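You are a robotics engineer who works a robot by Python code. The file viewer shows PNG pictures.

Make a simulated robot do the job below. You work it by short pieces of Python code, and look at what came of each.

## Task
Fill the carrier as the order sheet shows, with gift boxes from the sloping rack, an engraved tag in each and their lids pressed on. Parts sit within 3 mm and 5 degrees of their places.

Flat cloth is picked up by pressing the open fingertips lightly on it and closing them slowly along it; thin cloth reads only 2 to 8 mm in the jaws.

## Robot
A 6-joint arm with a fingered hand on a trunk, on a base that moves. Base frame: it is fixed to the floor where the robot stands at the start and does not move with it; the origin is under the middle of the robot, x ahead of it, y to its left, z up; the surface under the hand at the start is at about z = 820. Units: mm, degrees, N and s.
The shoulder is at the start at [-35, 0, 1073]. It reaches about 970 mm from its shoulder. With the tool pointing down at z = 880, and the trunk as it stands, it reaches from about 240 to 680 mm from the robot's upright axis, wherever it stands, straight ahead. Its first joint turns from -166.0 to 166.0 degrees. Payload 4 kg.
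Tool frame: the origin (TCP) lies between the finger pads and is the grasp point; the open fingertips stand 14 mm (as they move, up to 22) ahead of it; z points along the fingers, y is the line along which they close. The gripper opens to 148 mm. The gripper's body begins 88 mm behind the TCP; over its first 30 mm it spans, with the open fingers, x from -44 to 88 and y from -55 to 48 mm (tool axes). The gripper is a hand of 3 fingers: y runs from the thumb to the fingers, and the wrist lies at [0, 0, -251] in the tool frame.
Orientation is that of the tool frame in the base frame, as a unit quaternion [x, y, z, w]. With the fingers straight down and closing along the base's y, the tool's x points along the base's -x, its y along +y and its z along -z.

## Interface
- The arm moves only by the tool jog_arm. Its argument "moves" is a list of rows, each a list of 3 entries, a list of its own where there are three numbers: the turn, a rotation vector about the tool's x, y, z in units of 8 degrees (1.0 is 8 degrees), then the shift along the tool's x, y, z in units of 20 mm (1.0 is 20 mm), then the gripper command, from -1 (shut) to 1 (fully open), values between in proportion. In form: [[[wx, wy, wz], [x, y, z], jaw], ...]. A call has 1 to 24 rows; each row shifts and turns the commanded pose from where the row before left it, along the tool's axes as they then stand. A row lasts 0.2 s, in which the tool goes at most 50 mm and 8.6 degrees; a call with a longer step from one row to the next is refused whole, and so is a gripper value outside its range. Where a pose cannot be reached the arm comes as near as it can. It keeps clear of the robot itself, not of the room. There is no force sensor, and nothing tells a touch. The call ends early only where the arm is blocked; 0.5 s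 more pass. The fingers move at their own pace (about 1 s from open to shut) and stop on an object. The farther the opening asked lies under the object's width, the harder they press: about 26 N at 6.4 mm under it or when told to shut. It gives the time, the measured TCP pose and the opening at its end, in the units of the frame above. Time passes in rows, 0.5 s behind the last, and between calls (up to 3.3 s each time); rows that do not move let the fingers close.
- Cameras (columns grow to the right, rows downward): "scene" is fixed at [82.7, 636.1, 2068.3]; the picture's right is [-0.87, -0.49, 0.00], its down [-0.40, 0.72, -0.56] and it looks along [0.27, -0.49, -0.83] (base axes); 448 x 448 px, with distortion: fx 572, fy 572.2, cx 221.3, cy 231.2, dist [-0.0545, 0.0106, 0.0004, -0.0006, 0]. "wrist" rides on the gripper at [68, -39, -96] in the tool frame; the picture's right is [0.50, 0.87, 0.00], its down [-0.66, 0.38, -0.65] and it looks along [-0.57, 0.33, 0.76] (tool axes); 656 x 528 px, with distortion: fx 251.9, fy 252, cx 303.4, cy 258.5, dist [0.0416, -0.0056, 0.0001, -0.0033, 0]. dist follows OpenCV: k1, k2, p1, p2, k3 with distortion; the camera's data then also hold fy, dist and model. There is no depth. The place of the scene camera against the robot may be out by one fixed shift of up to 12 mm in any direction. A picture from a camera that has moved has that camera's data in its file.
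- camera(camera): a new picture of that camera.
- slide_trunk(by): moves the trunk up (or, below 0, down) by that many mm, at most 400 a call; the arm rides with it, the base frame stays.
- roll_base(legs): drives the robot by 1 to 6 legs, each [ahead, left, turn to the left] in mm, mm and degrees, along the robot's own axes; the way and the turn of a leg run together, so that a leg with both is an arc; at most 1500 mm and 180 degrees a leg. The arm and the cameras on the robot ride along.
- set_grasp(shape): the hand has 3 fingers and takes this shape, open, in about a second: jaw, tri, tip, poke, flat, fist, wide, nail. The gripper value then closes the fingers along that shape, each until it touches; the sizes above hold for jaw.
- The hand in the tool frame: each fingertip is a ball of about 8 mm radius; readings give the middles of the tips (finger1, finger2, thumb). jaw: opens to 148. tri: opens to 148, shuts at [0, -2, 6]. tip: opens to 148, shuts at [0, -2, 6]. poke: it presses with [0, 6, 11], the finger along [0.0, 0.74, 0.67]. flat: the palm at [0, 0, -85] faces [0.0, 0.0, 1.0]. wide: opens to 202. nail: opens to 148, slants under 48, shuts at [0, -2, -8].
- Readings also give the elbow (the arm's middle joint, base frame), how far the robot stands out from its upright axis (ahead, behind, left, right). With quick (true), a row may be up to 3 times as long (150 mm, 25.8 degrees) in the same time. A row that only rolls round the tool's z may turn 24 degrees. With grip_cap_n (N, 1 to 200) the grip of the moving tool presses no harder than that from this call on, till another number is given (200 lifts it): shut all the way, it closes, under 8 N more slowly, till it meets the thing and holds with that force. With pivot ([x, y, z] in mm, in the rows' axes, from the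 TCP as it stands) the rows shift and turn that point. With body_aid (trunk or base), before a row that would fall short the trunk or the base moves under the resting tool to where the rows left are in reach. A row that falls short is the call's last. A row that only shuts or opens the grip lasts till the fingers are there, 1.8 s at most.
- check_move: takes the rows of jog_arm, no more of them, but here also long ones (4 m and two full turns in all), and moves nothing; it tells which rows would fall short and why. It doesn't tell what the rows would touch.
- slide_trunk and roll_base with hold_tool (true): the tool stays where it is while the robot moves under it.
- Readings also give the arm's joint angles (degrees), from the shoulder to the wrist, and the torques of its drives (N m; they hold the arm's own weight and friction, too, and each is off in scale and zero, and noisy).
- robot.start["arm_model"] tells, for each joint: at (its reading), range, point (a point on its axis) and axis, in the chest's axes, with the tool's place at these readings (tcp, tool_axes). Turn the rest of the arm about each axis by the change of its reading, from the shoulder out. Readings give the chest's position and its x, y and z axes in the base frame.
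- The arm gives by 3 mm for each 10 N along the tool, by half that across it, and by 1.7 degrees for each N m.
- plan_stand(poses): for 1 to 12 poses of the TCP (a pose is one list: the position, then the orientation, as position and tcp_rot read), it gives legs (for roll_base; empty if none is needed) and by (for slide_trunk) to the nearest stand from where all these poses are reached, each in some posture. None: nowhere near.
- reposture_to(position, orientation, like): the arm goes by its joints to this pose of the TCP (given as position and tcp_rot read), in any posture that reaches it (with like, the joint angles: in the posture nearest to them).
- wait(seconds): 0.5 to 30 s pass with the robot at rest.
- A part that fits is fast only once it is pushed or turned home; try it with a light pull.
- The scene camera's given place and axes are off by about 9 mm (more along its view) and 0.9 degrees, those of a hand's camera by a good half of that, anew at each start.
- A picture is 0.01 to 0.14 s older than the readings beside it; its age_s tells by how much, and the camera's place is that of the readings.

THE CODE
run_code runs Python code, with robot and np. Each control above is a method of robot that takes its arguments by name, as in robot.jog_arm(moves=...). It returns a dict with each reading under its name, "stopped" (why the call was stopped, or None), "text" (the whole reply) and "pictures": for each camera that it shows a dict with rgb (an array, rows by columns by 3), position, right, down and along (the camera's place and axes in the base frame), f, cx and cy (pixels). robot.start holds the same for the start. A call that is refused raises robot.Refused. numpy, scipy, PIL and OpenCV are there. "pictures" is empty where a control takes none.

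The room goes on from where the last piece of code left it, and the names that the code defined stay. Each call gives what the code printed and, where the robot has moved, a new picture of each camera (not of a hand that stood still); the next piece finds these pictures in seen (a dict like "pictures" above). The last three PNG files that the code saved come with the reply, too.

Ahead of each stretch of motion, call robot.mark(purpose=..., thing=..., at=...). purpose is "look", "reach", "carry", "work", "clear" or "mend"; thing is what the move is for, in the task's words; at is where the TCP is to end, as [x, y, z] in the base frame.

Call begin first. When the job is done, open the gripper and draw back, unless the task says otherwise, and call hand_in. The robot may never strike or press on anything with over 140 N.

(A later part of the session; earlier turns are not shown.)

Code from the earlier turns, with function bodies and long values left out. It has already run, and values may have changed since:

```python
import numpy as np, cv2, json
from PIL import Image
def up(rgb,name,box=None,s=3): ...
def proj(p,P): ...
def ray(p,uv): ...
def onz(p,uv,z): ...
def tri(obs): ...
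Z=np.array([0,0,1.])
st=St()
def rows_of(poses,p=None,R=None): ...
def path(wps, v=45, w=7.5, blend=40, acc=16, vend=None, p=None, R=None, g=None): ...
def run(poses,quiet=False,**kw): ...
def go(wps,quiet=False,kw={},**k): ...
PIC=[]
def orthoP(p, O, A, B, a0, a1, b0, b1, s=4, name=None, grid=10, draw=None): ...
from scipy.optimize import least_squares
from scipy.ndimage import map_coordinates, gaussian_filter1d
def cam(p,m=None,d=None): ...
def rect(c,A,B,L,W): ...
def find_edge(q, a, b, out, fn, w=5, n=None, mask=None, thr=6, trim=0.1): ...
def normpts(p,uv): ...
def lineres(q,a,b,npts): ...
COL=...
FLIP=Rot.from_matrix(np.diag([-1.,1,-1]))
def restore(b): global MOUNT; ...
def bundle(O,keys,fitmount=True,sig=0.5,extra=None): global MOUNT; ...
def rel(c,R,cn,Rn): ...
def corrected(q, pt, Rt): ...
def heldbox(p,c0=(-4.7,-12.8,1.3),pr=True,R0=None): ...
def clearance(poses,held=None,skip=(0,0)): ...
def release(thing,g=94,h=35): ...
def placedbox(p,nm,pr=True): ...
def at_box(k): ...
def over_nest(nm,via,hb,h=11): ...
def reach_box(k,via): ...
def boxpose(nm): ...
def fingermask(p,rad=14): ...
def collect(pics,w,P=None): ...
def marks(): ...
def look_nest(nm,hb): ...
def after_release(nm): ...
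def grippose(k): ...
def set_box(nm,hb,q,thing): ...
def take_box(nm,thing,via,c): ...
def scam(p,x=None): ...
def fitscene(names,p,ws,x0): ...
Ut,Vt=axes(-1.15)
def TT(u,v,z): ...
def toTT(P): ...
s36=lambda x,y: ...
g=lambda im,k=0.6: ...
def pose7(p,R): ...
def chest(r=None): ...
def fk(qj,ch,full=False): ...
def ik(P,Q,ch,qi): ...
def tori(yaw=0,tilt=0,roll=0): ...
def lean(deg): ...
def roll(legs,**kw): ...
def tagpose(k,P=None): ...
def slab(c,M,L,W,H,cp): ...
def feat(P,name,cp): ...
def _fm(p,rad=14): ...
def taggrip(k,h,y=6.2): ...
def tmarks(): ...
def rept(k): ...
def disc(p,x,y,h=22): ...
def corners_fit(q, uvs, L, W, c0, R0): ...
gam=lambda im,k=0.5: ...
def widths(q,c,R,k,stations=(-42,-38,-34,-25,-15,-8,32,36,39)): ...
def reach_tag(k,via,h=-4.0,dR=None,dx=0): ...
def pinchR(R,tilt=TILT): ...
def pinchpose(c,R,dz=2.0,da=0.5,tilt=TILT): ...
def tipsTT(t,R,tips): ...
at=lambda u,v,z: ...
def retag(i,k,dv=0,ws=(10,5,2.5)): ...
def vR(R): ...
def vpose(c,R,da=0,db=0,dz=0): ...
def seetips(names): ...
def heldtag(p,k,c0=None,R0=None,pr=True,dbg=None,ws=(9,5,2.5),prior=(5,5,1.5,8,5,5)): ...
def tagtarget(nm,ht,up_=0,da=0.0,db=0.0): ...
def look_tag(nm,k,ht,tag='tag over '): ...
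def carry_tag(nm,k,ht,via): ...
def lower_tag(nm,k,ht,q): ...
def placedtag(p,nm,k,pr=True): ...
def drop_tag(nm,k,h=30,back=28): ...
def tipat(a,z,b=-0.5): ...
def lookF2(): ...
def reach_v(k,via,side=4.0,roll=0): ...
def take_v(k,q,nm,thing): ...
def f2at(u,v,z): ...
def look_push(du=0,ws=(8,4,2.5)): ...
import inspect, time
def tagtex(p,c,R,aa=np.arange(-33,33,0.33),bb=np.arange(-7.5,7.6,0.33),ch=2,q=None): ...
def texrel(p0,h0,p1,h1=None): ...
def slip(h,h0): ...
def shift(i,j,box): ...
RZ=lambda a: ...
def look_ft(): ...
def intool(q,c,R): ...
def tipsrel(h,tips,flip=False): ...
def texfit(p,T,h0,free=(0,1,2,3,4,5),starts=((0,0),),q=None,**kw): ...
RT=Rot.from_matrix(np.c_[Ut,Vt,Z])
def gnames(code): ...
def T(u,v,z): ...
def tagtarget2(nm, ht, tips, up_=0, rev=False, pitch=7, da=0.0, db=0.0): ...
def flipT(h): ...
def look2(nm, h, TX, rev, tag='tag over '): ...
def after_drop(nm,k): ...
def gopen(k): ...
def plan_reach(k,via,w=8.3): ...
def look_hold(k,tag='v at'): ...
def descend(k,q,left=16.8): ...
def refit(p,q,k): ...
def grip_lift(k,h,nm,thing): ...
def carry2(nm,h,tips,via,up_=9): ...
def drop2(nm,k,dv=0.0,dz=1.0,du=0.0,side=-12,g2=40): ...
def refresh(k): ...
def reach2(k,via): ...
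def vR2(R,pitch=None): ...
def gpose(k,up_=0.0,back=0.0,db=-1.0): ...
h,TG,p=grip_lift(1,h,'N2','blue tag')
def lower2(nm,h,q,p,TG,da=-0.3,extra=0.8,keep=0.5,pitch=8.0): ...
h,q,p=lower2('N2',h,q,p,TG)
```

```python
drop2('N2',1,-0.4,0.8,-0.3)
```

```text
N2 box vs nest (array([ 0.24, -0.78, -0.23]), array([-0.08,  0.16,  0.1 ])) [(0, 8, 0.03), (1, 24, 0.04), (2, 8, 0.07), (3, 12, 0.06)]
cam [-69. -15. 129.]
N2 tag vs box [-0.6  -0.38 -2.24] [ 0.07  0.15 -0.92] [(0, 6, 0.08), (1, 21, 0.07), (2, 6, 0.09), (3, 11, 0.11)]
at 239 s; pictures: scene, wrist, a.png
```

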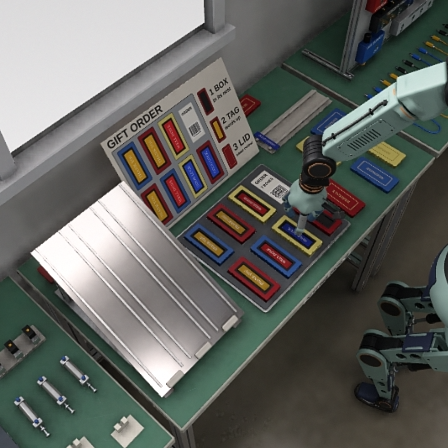

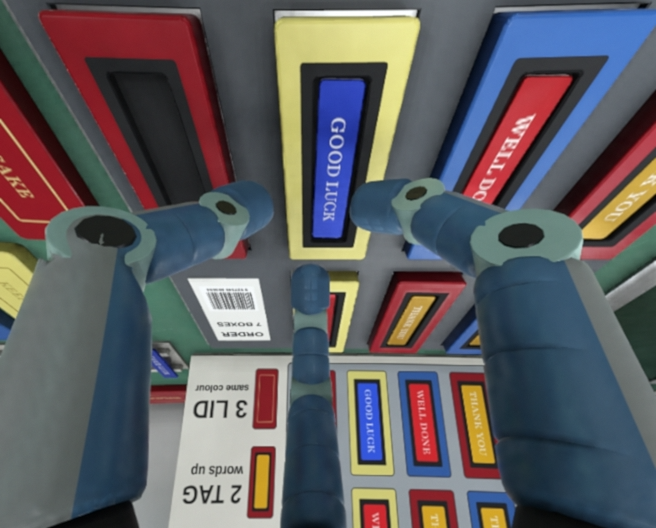

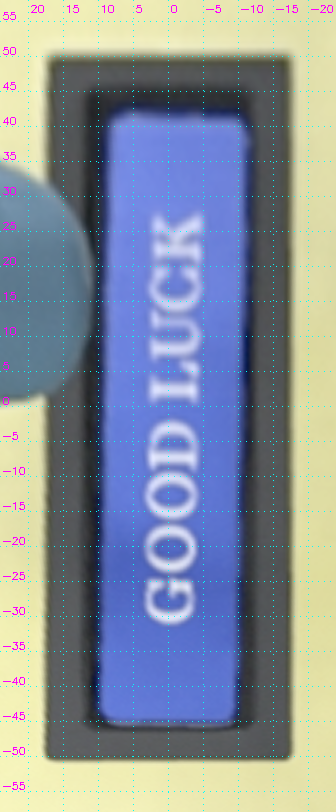

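```python
refresh(0)
ia=max(j for j,p_ in enumerate(PIC) if p_['tag']=='v at'); il=max(j for j,p_ in enumerate(PIC) if p_['tag']=='v low'); it=max(j for j,p_ in enumerate(PIC) if p_['tag']=='tag lift')
qa,ql,qt=cam(PIC[ia]),cam(PIC[il]),cam(PIC[it])
for nm_,q_,uv in (('a',qa,(530.5,137.5)),('l',ql,(531,166.5)),('t',qt,(506.5,151.5))): print(nm_,toTT(onz(q_,np.array([uv]),825)).round(1))
print(toTT(tri([(qa,np.array([530.5,137.5])),(ql,np.array([531,166.5])),(qt,np.array([506.5,151.5]))])[0]).round(1))
# sheet plane
n_=Ut*np.cos(np.radians(33))-Z*np.sin(np.radians(33)); O_=TT(597,0,823)
def onsheet(q_,uv):
    d=ray(q_,np.array([uv],float))[0]; t=((O_-q_['position'])@n_)/(d@n_); return toTT(q_['position']+d*t).round(1)
print(onsheet(qt,(506.5,151.5)),onsheet(qt,(512,205)),onsheet(qa,(545,207)))
qn=cam(PIC[-1]); print([onsheet(qn,uv) for uv in ((190,356),(181,420),(168,525))])
print('easel foot',toTT(onz(qt,np.array([[501,152],[440,255],[388,343]],float),823)).round(1))
up(PIC[it]['rgb'],'a.png',(360,100,656,528),2.5)
```

```text
0 [ 615.09 -311.19  835.72] -1.1 [(1, 12, 0.31), (2, 6, 0.25), (3, 14, 0.36)]
a [[ 608.6 -269.7  825. ]]
l [[ 608.8 -269.9  825. ]]
t [[ 608.5 -268.8  825. ]]
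[ 610.4 -266.2  821.3]
[ 604.3 -276.1  834.2] [ 616.1 -276.4  852.5] [ 619.2 -276.4  857.2]
[array([ 601.1, -270.5,  829.4]), array([ 641.9, -273. ,  892.1]), array([ 699.2, -273.9,  980.4])]
easel foot [[ 609.6 -269.4  823. ]
 [ 675.2 -268.5  823. ]
 [ 805.9 -267.9  823. ]]
at 239 s; pictures: a.png
```

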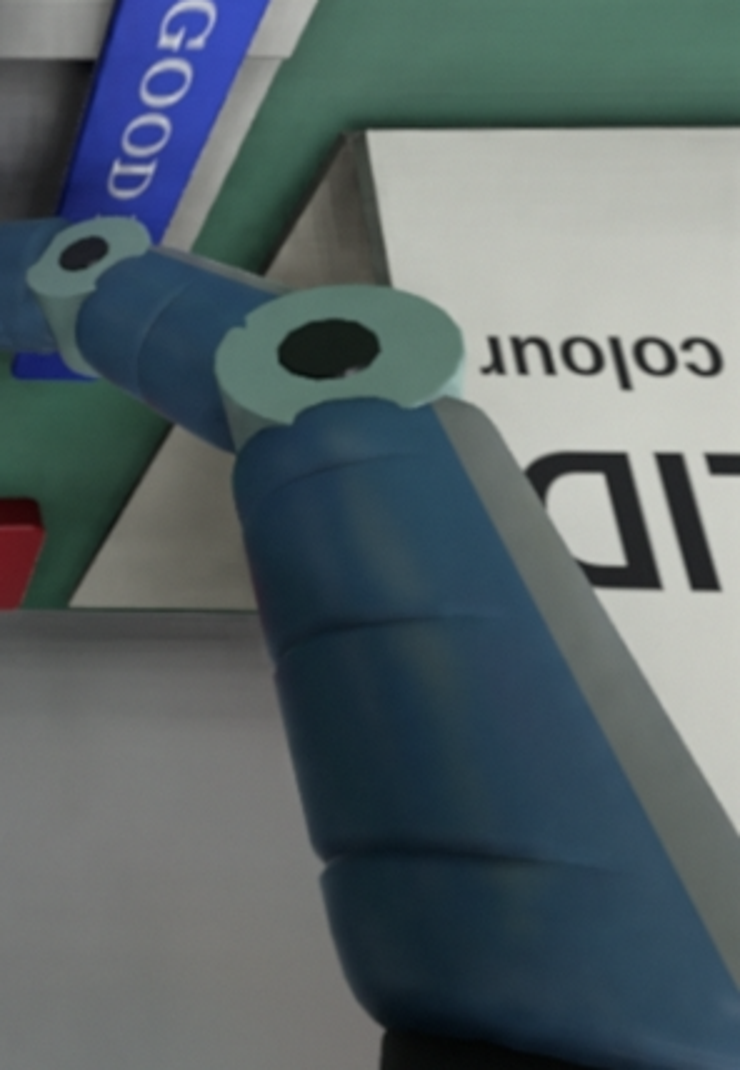

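```python
g=gopen(0); pp,RR=gpose(0,13,6.0,17.0-0.866*(g/2+8)); print(g,toTT(pp).round(1))
ps=path([(TT(555,-328,898),RR,g),(pp+Z*30-Vt*5,RR,g),(pp,RR,g,14)],blend=35,vend=3)
t_=robot.check_move(moves=rows_of(ps[:24]))['text']; assert t_.startswith('every row'),t_
robot.mark(purpose='reach',thing='blue tag',at=gpose(0)[0].round().tolist()); run(ps,True)
p,q,h=look_hold(0)
```

```text
38.03226253977336 [ 640.6 -318.1  853.3]
0 [ 615.13 -311.17  835.73] -0.68 [(0, 6, 0.1), (1, 22, 0.43), (2, 6, 0.13), (3, 16, 0.25)]
text along 0.00 side 0.01  z@side tips -0.23 z@end -0.23  roll -0.0 pitch 0.00 yaw -0.03 0.17
tips in tag [[12.4, 18.8, 11.5], [52.4, -5.0, 14.7], [11.6, -28.8, 10.0]] TCP-rail 24.7 rot err [ 0.03  0.27 -0.6 ] true-cmd [-0.33  1.64 -0.46]
at 242 s; pictures: scene, wrist, a.png
```

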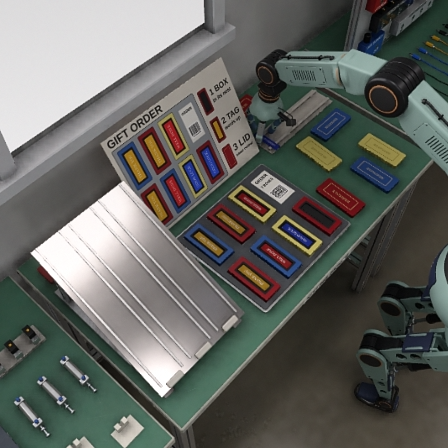

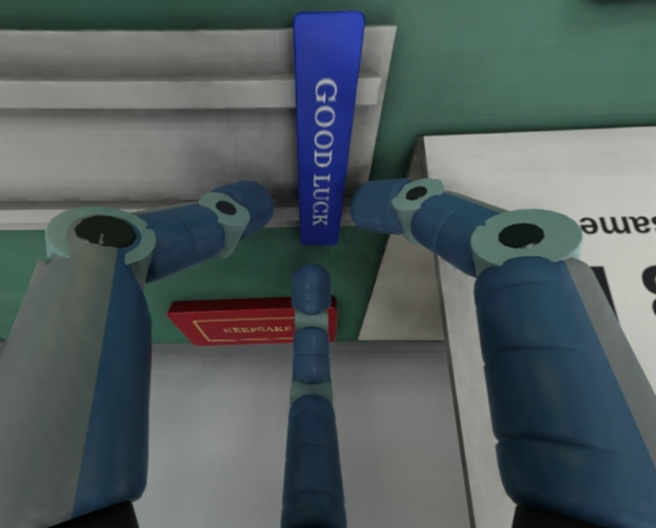

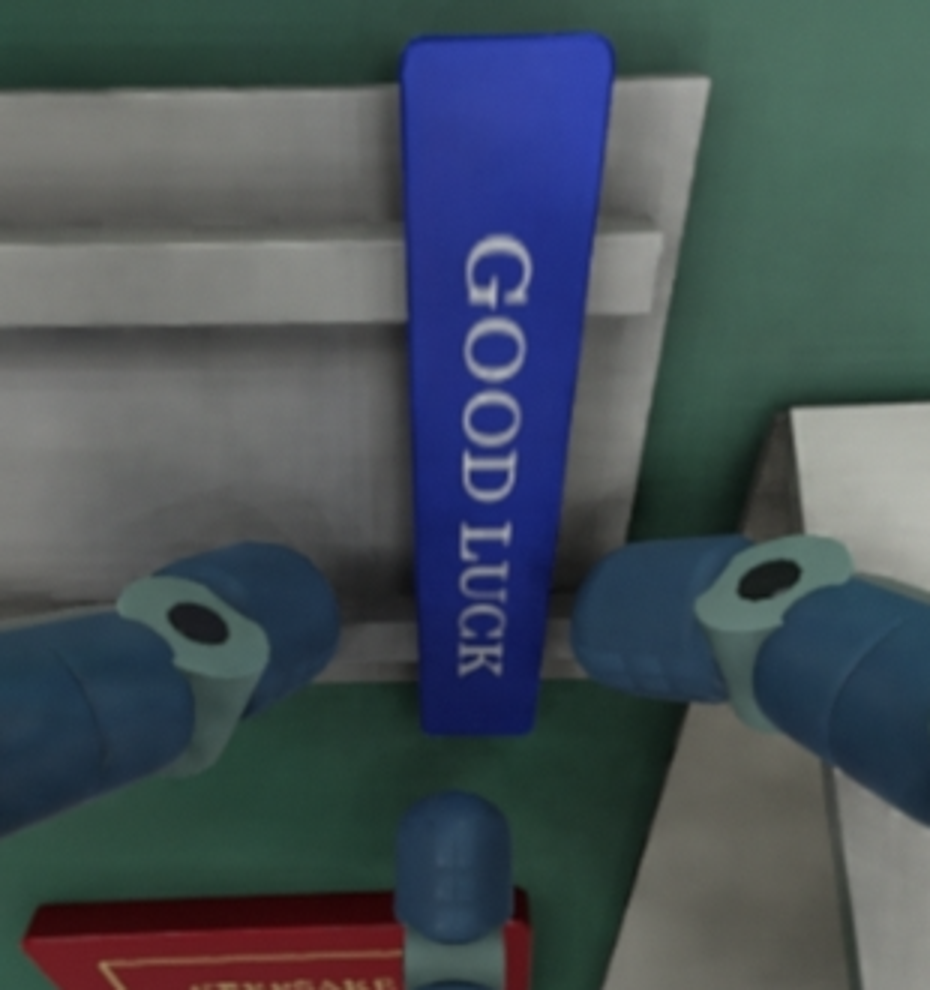

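```python
q['t']=q['t']-Z*0.3
p,q,h=descend(0,q,17.6); print(p['tips'].tolist(),st.last['joint torques'])
```

```text
[ 603.8 -313.1  835.7] [(0, 3, 0.13), (1, 13, 0.35), (3, 13, 0.36)]
text along 0.21 side -0.03  z@side tips -0.34 z@end -0.34  roll -0.0 pitch -0.00 yaw 0.15 0.21
tips in tag [[23.1, 15.8, -1.1], [49.4, -1.0, 2.0], [22.6, -17.0, -1.3]] nominal [[23.7, 13.8, -2.7], [48.6, -1.7, 0.4], [22.5, -17.2, -2.5]] TCP-rail 20.0 true-cmd [-0.37 -0.84 -1.2 ]
[[16.4, 10.1, 4.4], [-15.0, 9.4, 4.5], [-0.1, -18.2, 4.8]] [0.84, -22.7, 0.21, -6.46, 0.13, -0.24, -0.03]
at 243 s; pictures: scene, wrist, a.png
```

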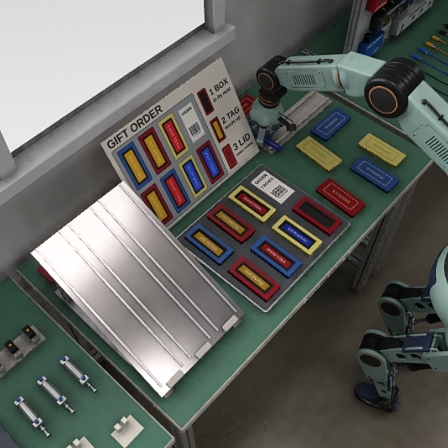

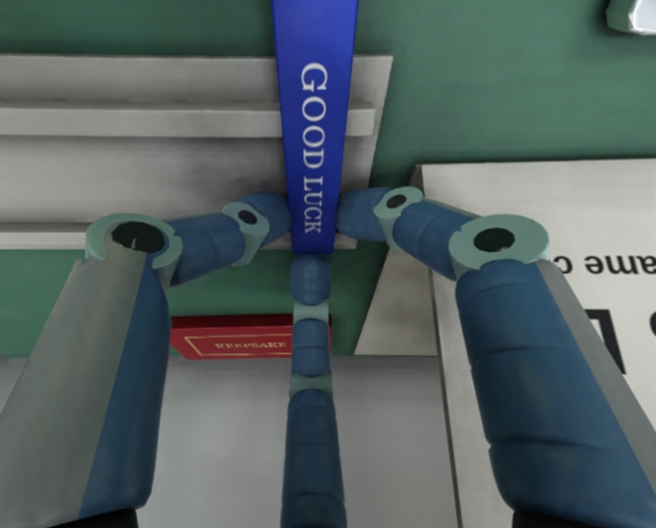

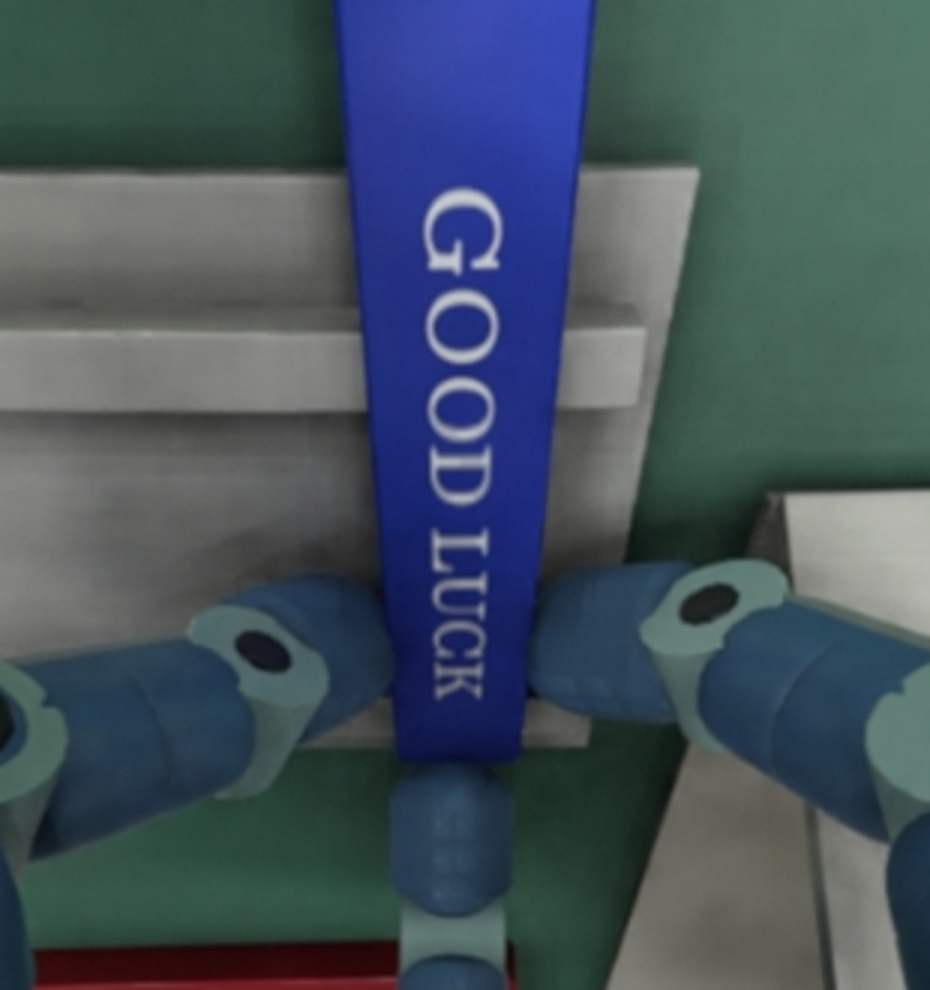

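```python
run([(st.p-Z*0.6,st.R,24)],True)
h,TG,p=grip_lift(0,(h[0]+h[1].apply([0,0,0.5]),h[1]),'N3','blue tag')
```

```text
shut 0.23 along -2.50 side -0.50  z@side tips -0.54 z@end -0.45  roll -0.2 pitch -0.23 yaw 0.85 [[25.3, 15.1, -1.7], [50.2, -1.4, 2.1], [24.9, -16.9, -1.3]] [[26.4, 14.0, -2.6], [51.1, -2.0, 0.3], [24.8, -17.1, -2.5]]
lift 0.1 along -0.11 side -0.19  z@side tips -0.49 z@end -0.43  roll -1.0 pitch -0.15 yaw 0.18 [[25.4, 15.2, -1.0], [48.8, -1.5, 2.7], [24.9, -16.7, -1.1]] [[26.6, 14.1, -1.9], [51.2, -1.9, 0.7], [24.8, -16.9, -2.3]]
at 246 s; pictures: scene, wrist, a.png
```

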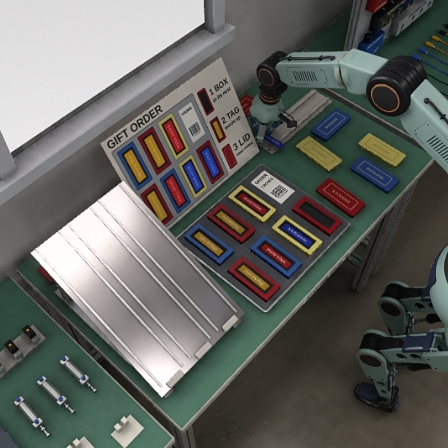

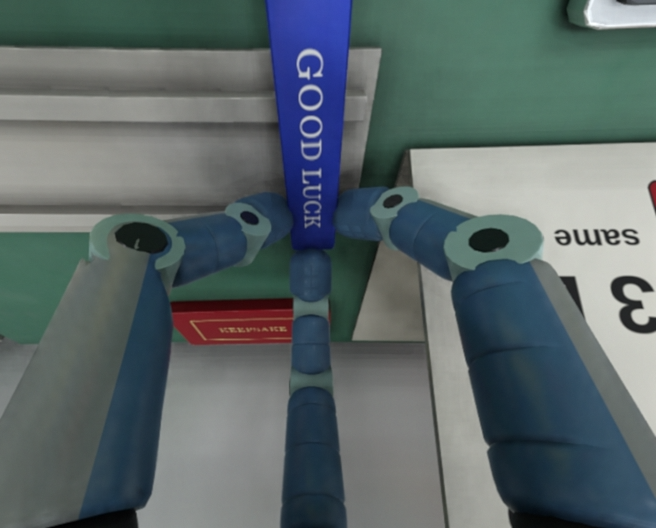

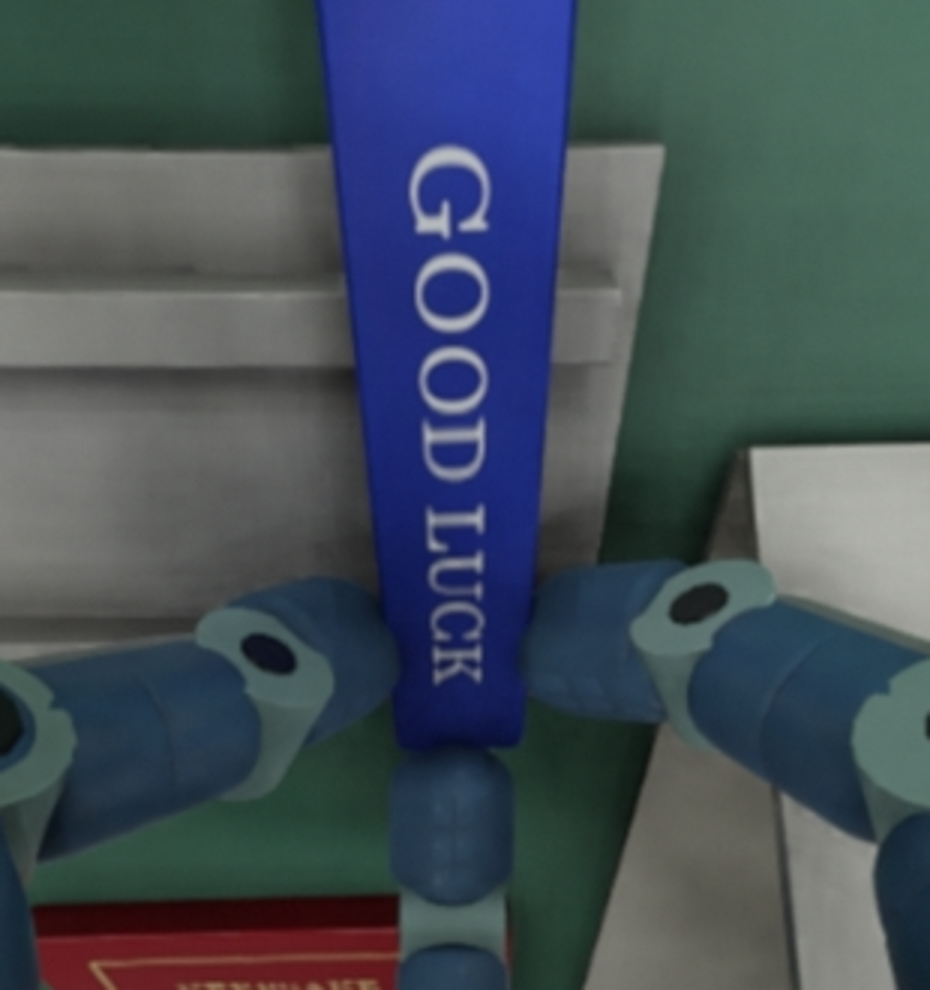

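```python
carry2('N3',h,p['tips'],[TT(600,-316,878),TT(520,-285,886)])
h,q,p=look2('N3',h,TG,False)
```

```text
11 [[16.5, 9.1, 5.0], [-13.4, 8.1, 3.9], [-0.1, -18.2, 4.8]] [-8.3, 15.3, 0.0, 125.9, -20.0, 18.0, -17.3]
fit 0.15 along 0.27 side -0.03  z@side tips 0.12 z@end -0.40  roll 0.1 pitch 1.34 yaw -0.01 [[25.2, 15.3, -1.1], [49.6, -1.5, 3.2], [24.7, -16.7, -1.1]]
tag vs box (array([-2.16,  1.58, 13.86]), array([-0.01, -5.41, -0.29])) ends(bottom) [[41.9, 1.4, 15.0], [-45.7, 1.8, 6.7]] true-cmd [-1.9   1.98 -2.48] [-0.04  0.27 -0.28]
at 249 s; pictures: scene, wrist, a.png
```

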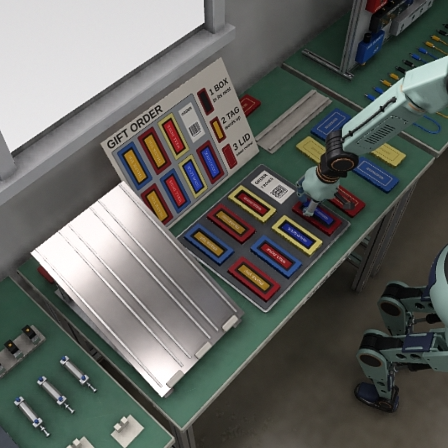

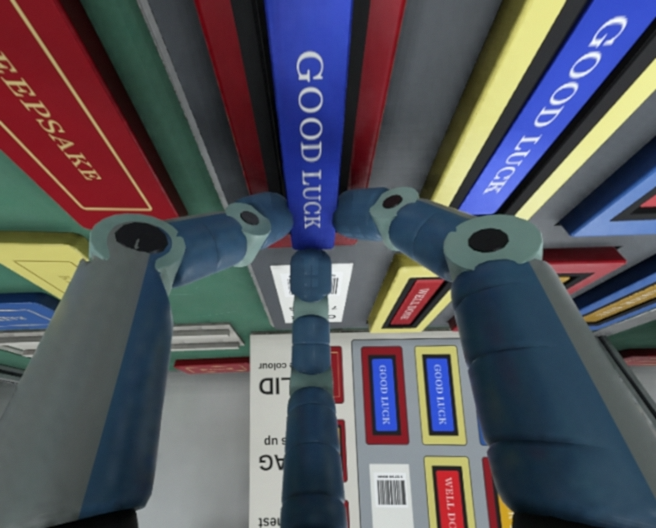

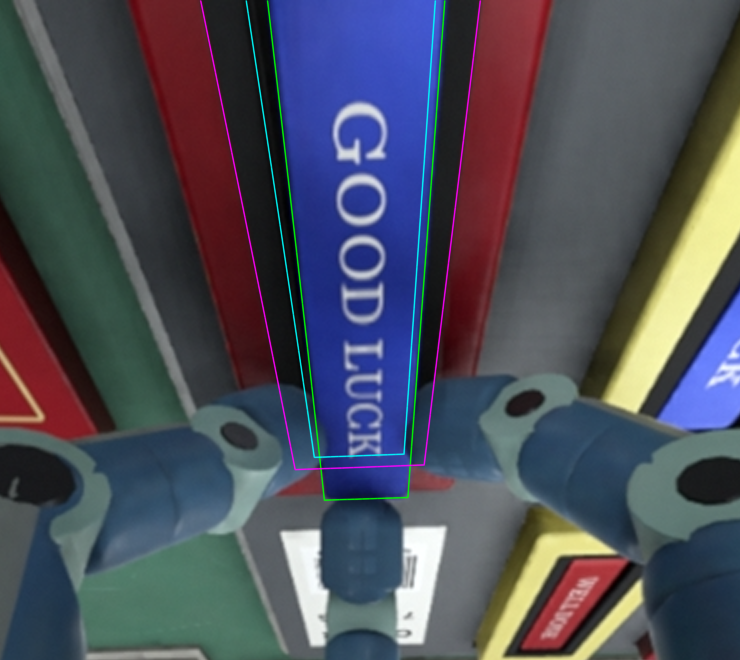

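```python
h,q,p=lower2('N3',h,q,p,TG,keep=0.3,da=-0.5)
```

```text
[ 1.  -1.2 -7. ]
[-0.64, -13.41, -0.06, -3.9, 0.12, -0.05, -0.04] [[16.5, 9.1, 5.0], [-13.4, 8.1, 3.9], [-0.1, -18.2, 4.8]]
fit 0.15 along 0.05 side -0.18  z@side tips 0.23 z@end -0.02  roll 0.8 pitch 0.67 yaw 0.03 [[25.1, 15.4, -1.5], [49.5, -1.3, 3.3], [24.7, -16.5, -1.1]]
tag vs box (array([ 0.04, -0.58,  6.59]), array([ 0.77, -7.38,  0.33])) ends(bottom) [[44.1, -0.3, 9.3], [-43.2, -0.8, -2.0]] true-cmd [-1.55  1.09 -1.71] [-0.09  0.23 -0.05]
at 249 s; pictures: scene, wrist, a.png
```

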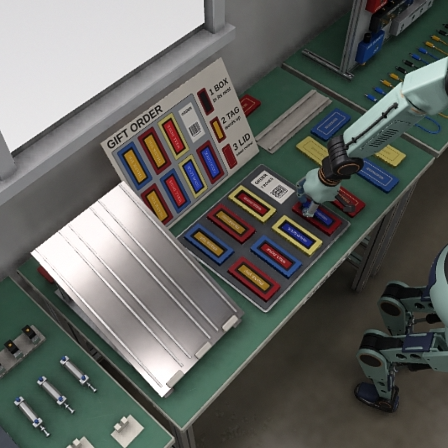

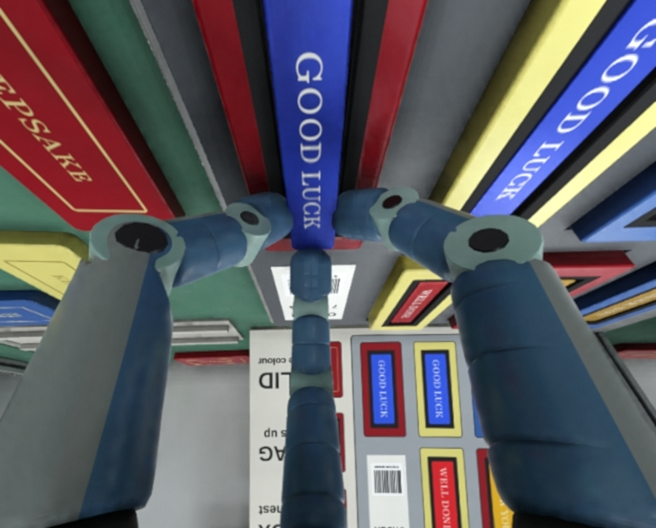

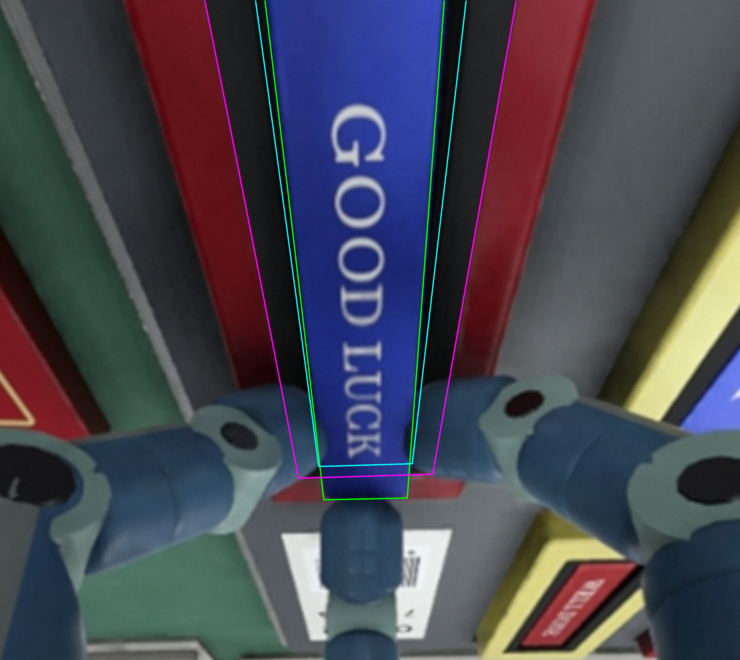

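```python
pn=st.p+Vt*0.5-Z*0.7-Ut*0.6; run([(pn,st.R,0),(pn,st.R,0)],True)
e=TT(345,-228,915); Re=RT*RZ(-18)*FLIP; robot.mark(purpose='clear',thing='blue tag',at=e.round().tolist())
run([(st.p,st.R,36)]+path([(st.p+Z*14,st.R,38,12),(e,Re,100,24)],g=36,vend=12),True)
after_drop('N3',0); up(PIC[-1]['rgb'],'b.png',None,2)
```

```text
N3 box vs nest (array([-0.25, -0.71,  0.2 ]), array([-0.03,  0.22, -0.18])) [(0, 8, 0.07), (1, 24, 0.04), (2, 8, 0.05), (3, 24, 0.05)]
cam [-61. -52. 155.]
N3 tag vs box [ 0.44  0.83 -1.87] [ 0.25  0.29 -0.08] [(0, 6, 0.05), (1, 22, 0.08), (2, 6, 0.15), (3, 22, 0.05)]
at 252 s; pictures: scene, wrist, a.png, b.png
```

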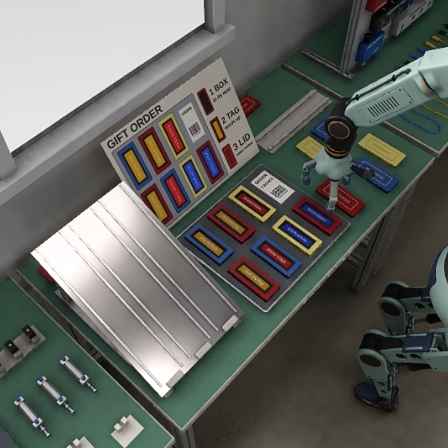

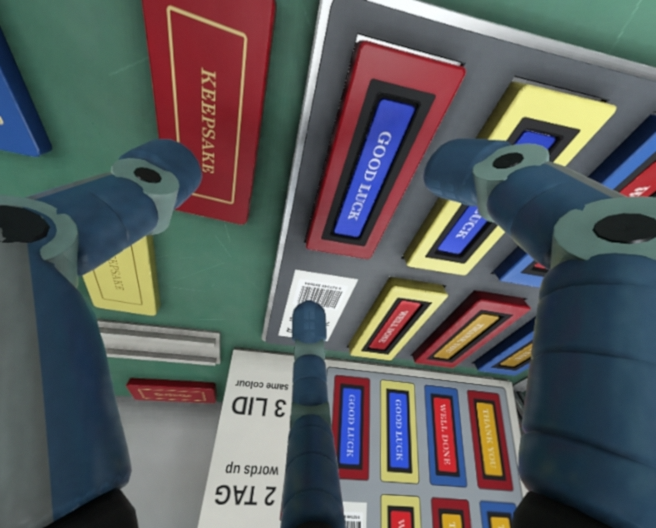

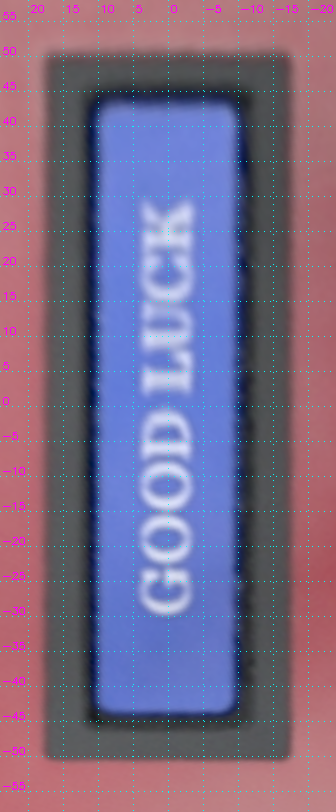

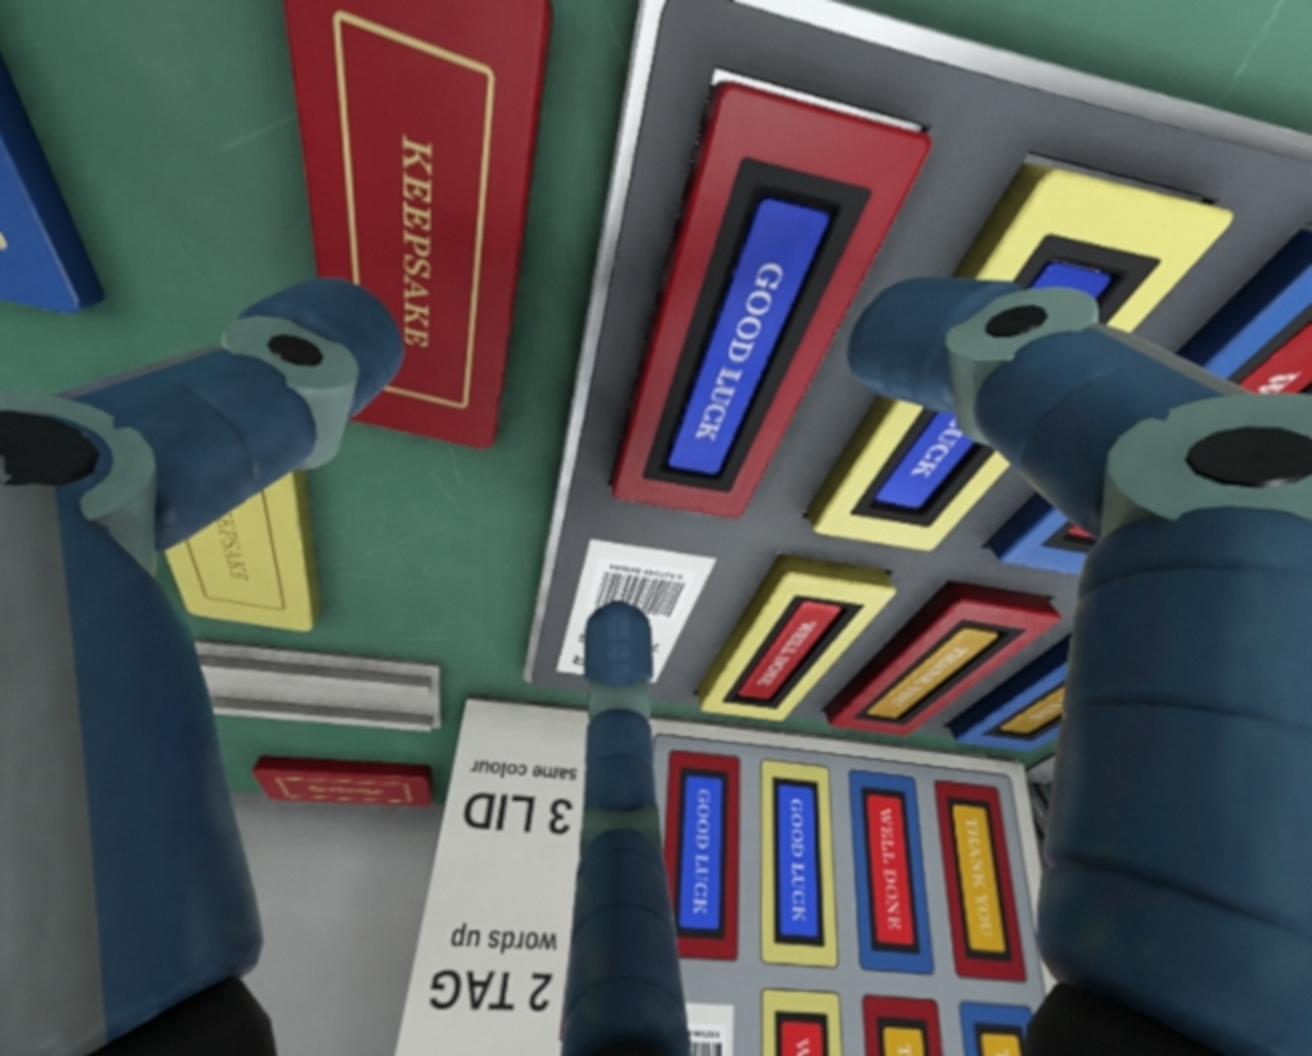

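```python
n=len(PIC); print([(j,PIC[j]['tag']) for j in range(n-10,n)])
js=[n-1,n-2,[j for j in range(n) if PIC[j]['tag']=='tag in N2'][-1]]
ims=[orthoP(cam(PIC[j]),Z*834.5,Ut,Vt,250,410,-330,-240,6,None,grid=10) for j in js]
Image.fromarray(np.hstack(ims)).save('a.png')
print([toTT(cam(PIC[j])['position']).round(0) for j in js])
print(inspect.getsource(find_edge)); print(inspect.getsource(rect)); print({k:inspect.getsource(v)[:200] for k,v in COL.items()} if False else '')
```

```text
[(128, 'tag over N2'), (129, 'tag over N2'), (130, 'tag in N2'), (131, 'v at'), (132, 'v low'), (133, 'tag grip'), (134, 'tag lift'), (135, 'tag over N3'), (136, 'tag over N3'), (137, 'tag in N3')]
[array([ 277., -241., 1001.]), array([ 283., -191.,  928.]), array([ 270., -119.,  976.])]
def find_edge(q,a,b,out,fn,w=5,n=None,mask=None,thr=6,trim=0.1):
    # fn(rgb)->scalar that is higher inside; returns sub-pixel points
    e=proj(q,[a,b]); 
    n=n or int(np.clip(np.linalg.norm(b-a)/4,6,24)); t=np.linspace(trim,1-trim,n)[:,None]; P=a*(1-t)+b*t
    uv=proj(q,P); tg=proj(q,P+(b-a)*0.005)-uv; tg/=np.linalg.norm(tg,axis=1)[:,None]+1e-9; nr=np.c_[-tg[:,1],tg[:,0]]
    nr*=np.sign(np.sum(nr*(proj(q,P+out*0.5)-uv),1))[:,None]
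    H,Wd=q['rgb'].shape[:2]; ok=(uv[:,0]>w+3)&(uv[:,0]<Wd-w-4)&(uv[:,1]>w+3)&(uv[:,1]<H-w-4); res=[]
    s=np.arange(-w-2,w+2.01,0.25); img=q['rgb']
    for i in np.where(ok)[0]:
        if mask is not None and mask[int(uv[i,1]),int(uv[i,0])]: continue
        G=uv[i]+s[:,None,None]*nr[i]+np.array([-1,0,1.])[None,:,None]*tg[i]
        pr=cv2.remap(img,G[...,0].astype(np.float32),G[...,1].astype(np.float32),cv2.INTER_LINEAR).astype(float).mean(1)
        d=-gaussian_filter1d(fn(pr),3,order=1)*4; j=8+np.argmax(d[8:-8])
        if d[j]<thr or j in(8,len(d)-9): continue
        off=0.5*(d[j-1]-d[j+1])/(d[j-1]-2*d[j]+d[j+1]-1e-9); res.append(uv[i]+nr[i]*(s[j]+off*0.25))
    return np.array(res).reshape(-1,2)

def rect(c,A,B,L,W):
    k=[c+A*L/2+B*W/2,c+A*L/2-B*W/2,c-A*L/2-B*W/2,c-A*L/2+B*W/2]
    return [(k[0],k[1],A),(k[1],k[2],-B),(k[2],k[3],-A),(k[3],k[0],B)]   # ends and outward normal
at 252 s; pictures: a.png
```

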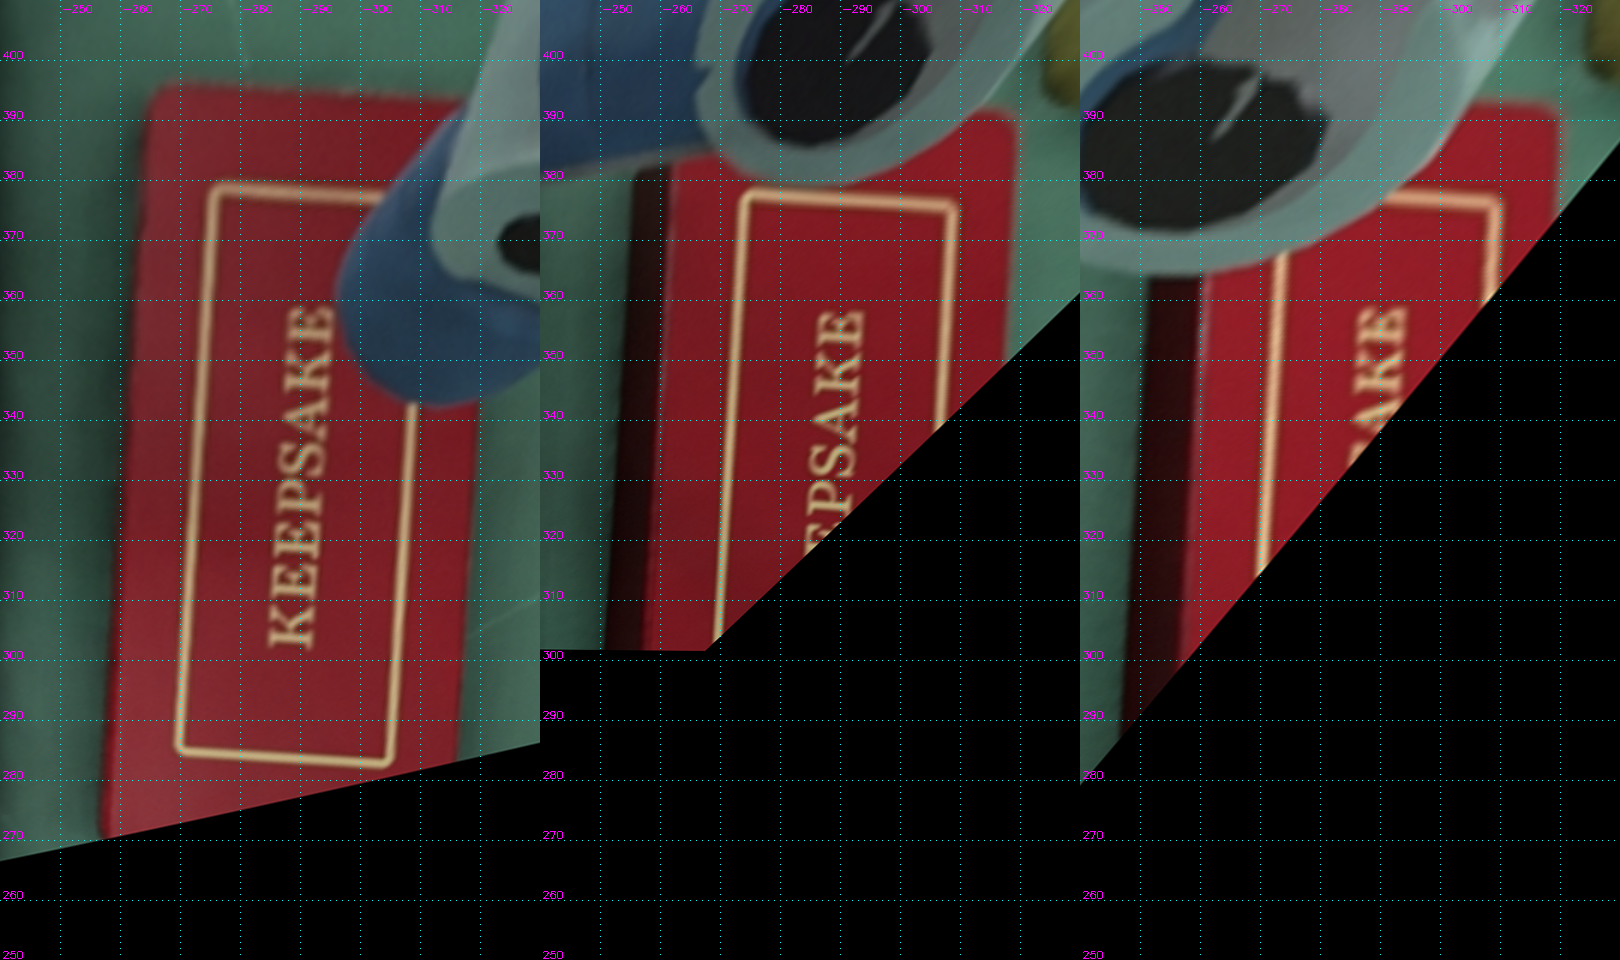

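```python
def find_ridge(q,a,b,fn,w=5,mask=None,thr=3.0,trim=0.08,n=None):
    n=n or int(np.clip(np.linalg.norm(b-a)/3.5,6,26)); t=np.linspace(trim,1-trim,n)[:,None]; P=a*(1-t)+b*t
    uv=proj(q,P); tg=proj(q,P+(b-a)*0.005)-uv; tg/=np.linalg.norm(tg,axis=1)[:,None]+1e-9; nr=np.c_[-tg[:,1],tg[:,0]]
    o=np.cross(b-a,Z); o/=np.linalg.norm(o); px=np.abs(np.sum((proj(q,P+o)-uv)*nr,1))
    H,Wd=q['rgb'].shape[:2]; m=w+6; ok=(uv[:,0]>m)&(uv[:,0]<Wd-m-1)&(uv[:,1]>m)&(uv[:,1]<H-m-1); res=[]; s=np.arange(-w-8,w+8.01,0.25)
    for i in np.where(ok)[0]:
        if mask is not None and mask[int(uv[i,1]),int(uv[i,0])]: continue
        G=uv[i]+s[:,None,None]*nr[i]+np.array([-1,0,1.])[None,:,None]*tg[i]
        pr=cv2.remap(q['rgb'],G[...,0].astype(np.float32),G[...,1].astype(np.float32),cv2.INTER_LINEAR,borderMode=cv2.BORDER_REPLICATE).astype(float).mean(1)
        sg=max(0.9,0.6*px[i])*4; y=fn(pr); d=-gaussian_filter1d(y-y.mean(),sg,order=2)*sg*sg; j=32+np.argmax(d[32:-32])
        if d[j]<thr or j in(32,len(d)-33): continue
        off=0.5*(d[j-1]-d[j+1])/(d[j-1]-2*d[j]+d[j+1]-1e-9); res.append(uv[i]+nr[i]*(s[j]+off*0.25))
    return np.array(res).reshape(-1,2)
RIDGE={'r':lambda p:p[:,1],'b':lambda p:p[:,0],'y':lambda p:-(p[:,0]+p[:,1])/2}
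LID=dict(oL=95.,oW=35.,L=130.,W=58.,H=10.,z=832.5)
def lidobs(q,c,R,col,w,mask):
    M=R.as_matrix(); ob=[]
    for j,(a,b,o) in enumerate(rect(c,M[:,0],M[:,1],LID['oL'],LID['oW'])):
        uv=find_ridge(q,a,b,RIDGE[col],w,mask,thr=2.5 if col=='y' else 5)
        if len(uv)>=3: ob.append((j,normpts(q,uv),uv))
    return ob
def lidmulti(js,c,yaw,col,free=(0,1,2,3),ws=(6,3,2.5)):
    x=np.r_[toTT(c),yaw,LID['oL'],LID['oW']]; free=list(free)
    for w in ws:
        O=[(cam(PIC[j]),j,lidobs(cam(PIC[j]),TT(*x[:3]),RT*RZ(x[3]),col,w,_fm(PIC[j],15))) for j in js]
        def f(y,raw=False):
            z=x.copy(); z[free]=y; M=(RT*RZ(z[3])).as_matrix(); E=rect(TT(*z[:3]),M[:,0],M[:,1],z[4],z[5])
            r=[(j,e,lineres(q_,E[e][0],E[e][1],n_)) for q_,j,ob in O for e,n_,_ in ob]
            if raw: return r
            sg=0.6 if w<4 else 1.5
            return np.concatenate([np.sign(v)*np.sqrt(np.log1p((v/sg)**2))*np.sqrt(6/len(v)) for _,_,v in r]+[(y-x[free])/20])
        x[free]=least_squares(f,x[free]).x
    return x,[(j,e,len(v),round(float(np.median(v)),2)) for j,e,v in f(x[free],True)]
x,info=lidmulti([137,136,135,130,128,129],TT(331.3,-289.3,832.5),-3.6,'r',free=range(6)); print(x.round(2),info)
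```

```text
[ 331.38 -290.83  832.37   -3.5    95.19   35.56] [(137, 0, 6, -0.09), (137, 1, 16, -0.12), (137, 2, 9, -0.01), (137, 3, 26, -0.09), (136, 0, 9, 0.07), (136, 1, 9, 0.06), (136, 3, 21, -0.05), (135, 0, 9, 0.07), (135, 1, 11, 0.07), (135, 3, 23, -0.08), (130, 0, 5, -0.12), (130, 3, 16, 0.62)]
at 252 s; pictures: none, as the robot has not moved
```

```python
LID.update(oL=x[4],oW=x[5],z=x[2]); LP={'R1':[TT(*x[:3]),RT*RZ(x[3]),'r']}
c,R,_=LP['R1']; M=R.as_matrix()
for j in (137,136,135,130):
    q_=cam(PIC[j]); m=_fm(PIC[j],15); cp=R.inv().apply(q_['position']-c); out=[]
    for e,(a,b,o) in enumerate(rect(c,M[:,0],M[:,1],130,58)):
        vis=(q_['position']-(a+b)/2)@o>0
        dz=Z*(-10 if vis else 0)
        uv=find_edge(q_,a+dz,b+dz,o,COL['r'],6,mask=m,thr=2)
        if len(uv)>=3:
            P_=R.inv().apply(onz(q_,uv,c[2]+dz[2])-c); out.append((e,'bottom' if vis else 'top',len(uv),round(float(np.median(P_[:,0 if e in(0,2) else 1])),2)))
    print(j,cp.round(0),out)
ims=[orthoP(dict(cam(PIC[j]),rgb=gam(PIC[j]['rgb'],0.55)),c+M[:,1]*29,Z,M[:,0],-16,6,-30,40,14,None,grid=2) for j in (136,135,130)]
Image.fromarray(np.vstack(ims)).save('a.png')
```

```text
137 [-57.  46. 169.] [(0, 'top', 12, 65.12), (1, 'top', 13, -29.11), (3, 'bottom', 24, 29.31)]
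136 [-55.  97.  96.] [(1, 'top', 6, -28.16), (3, 'bottom', 18, 30.62)]
135 [-54. 100. 106.] [(1, 'top', 8, -28.24), (3, 'bottom', 18, 30.56)]
130 [-72. 168. 144.] [(0, 'top', 4, 64.85), (3, 'bottom', 18, 30.43)]
at 252 s; pictures: a.png
```

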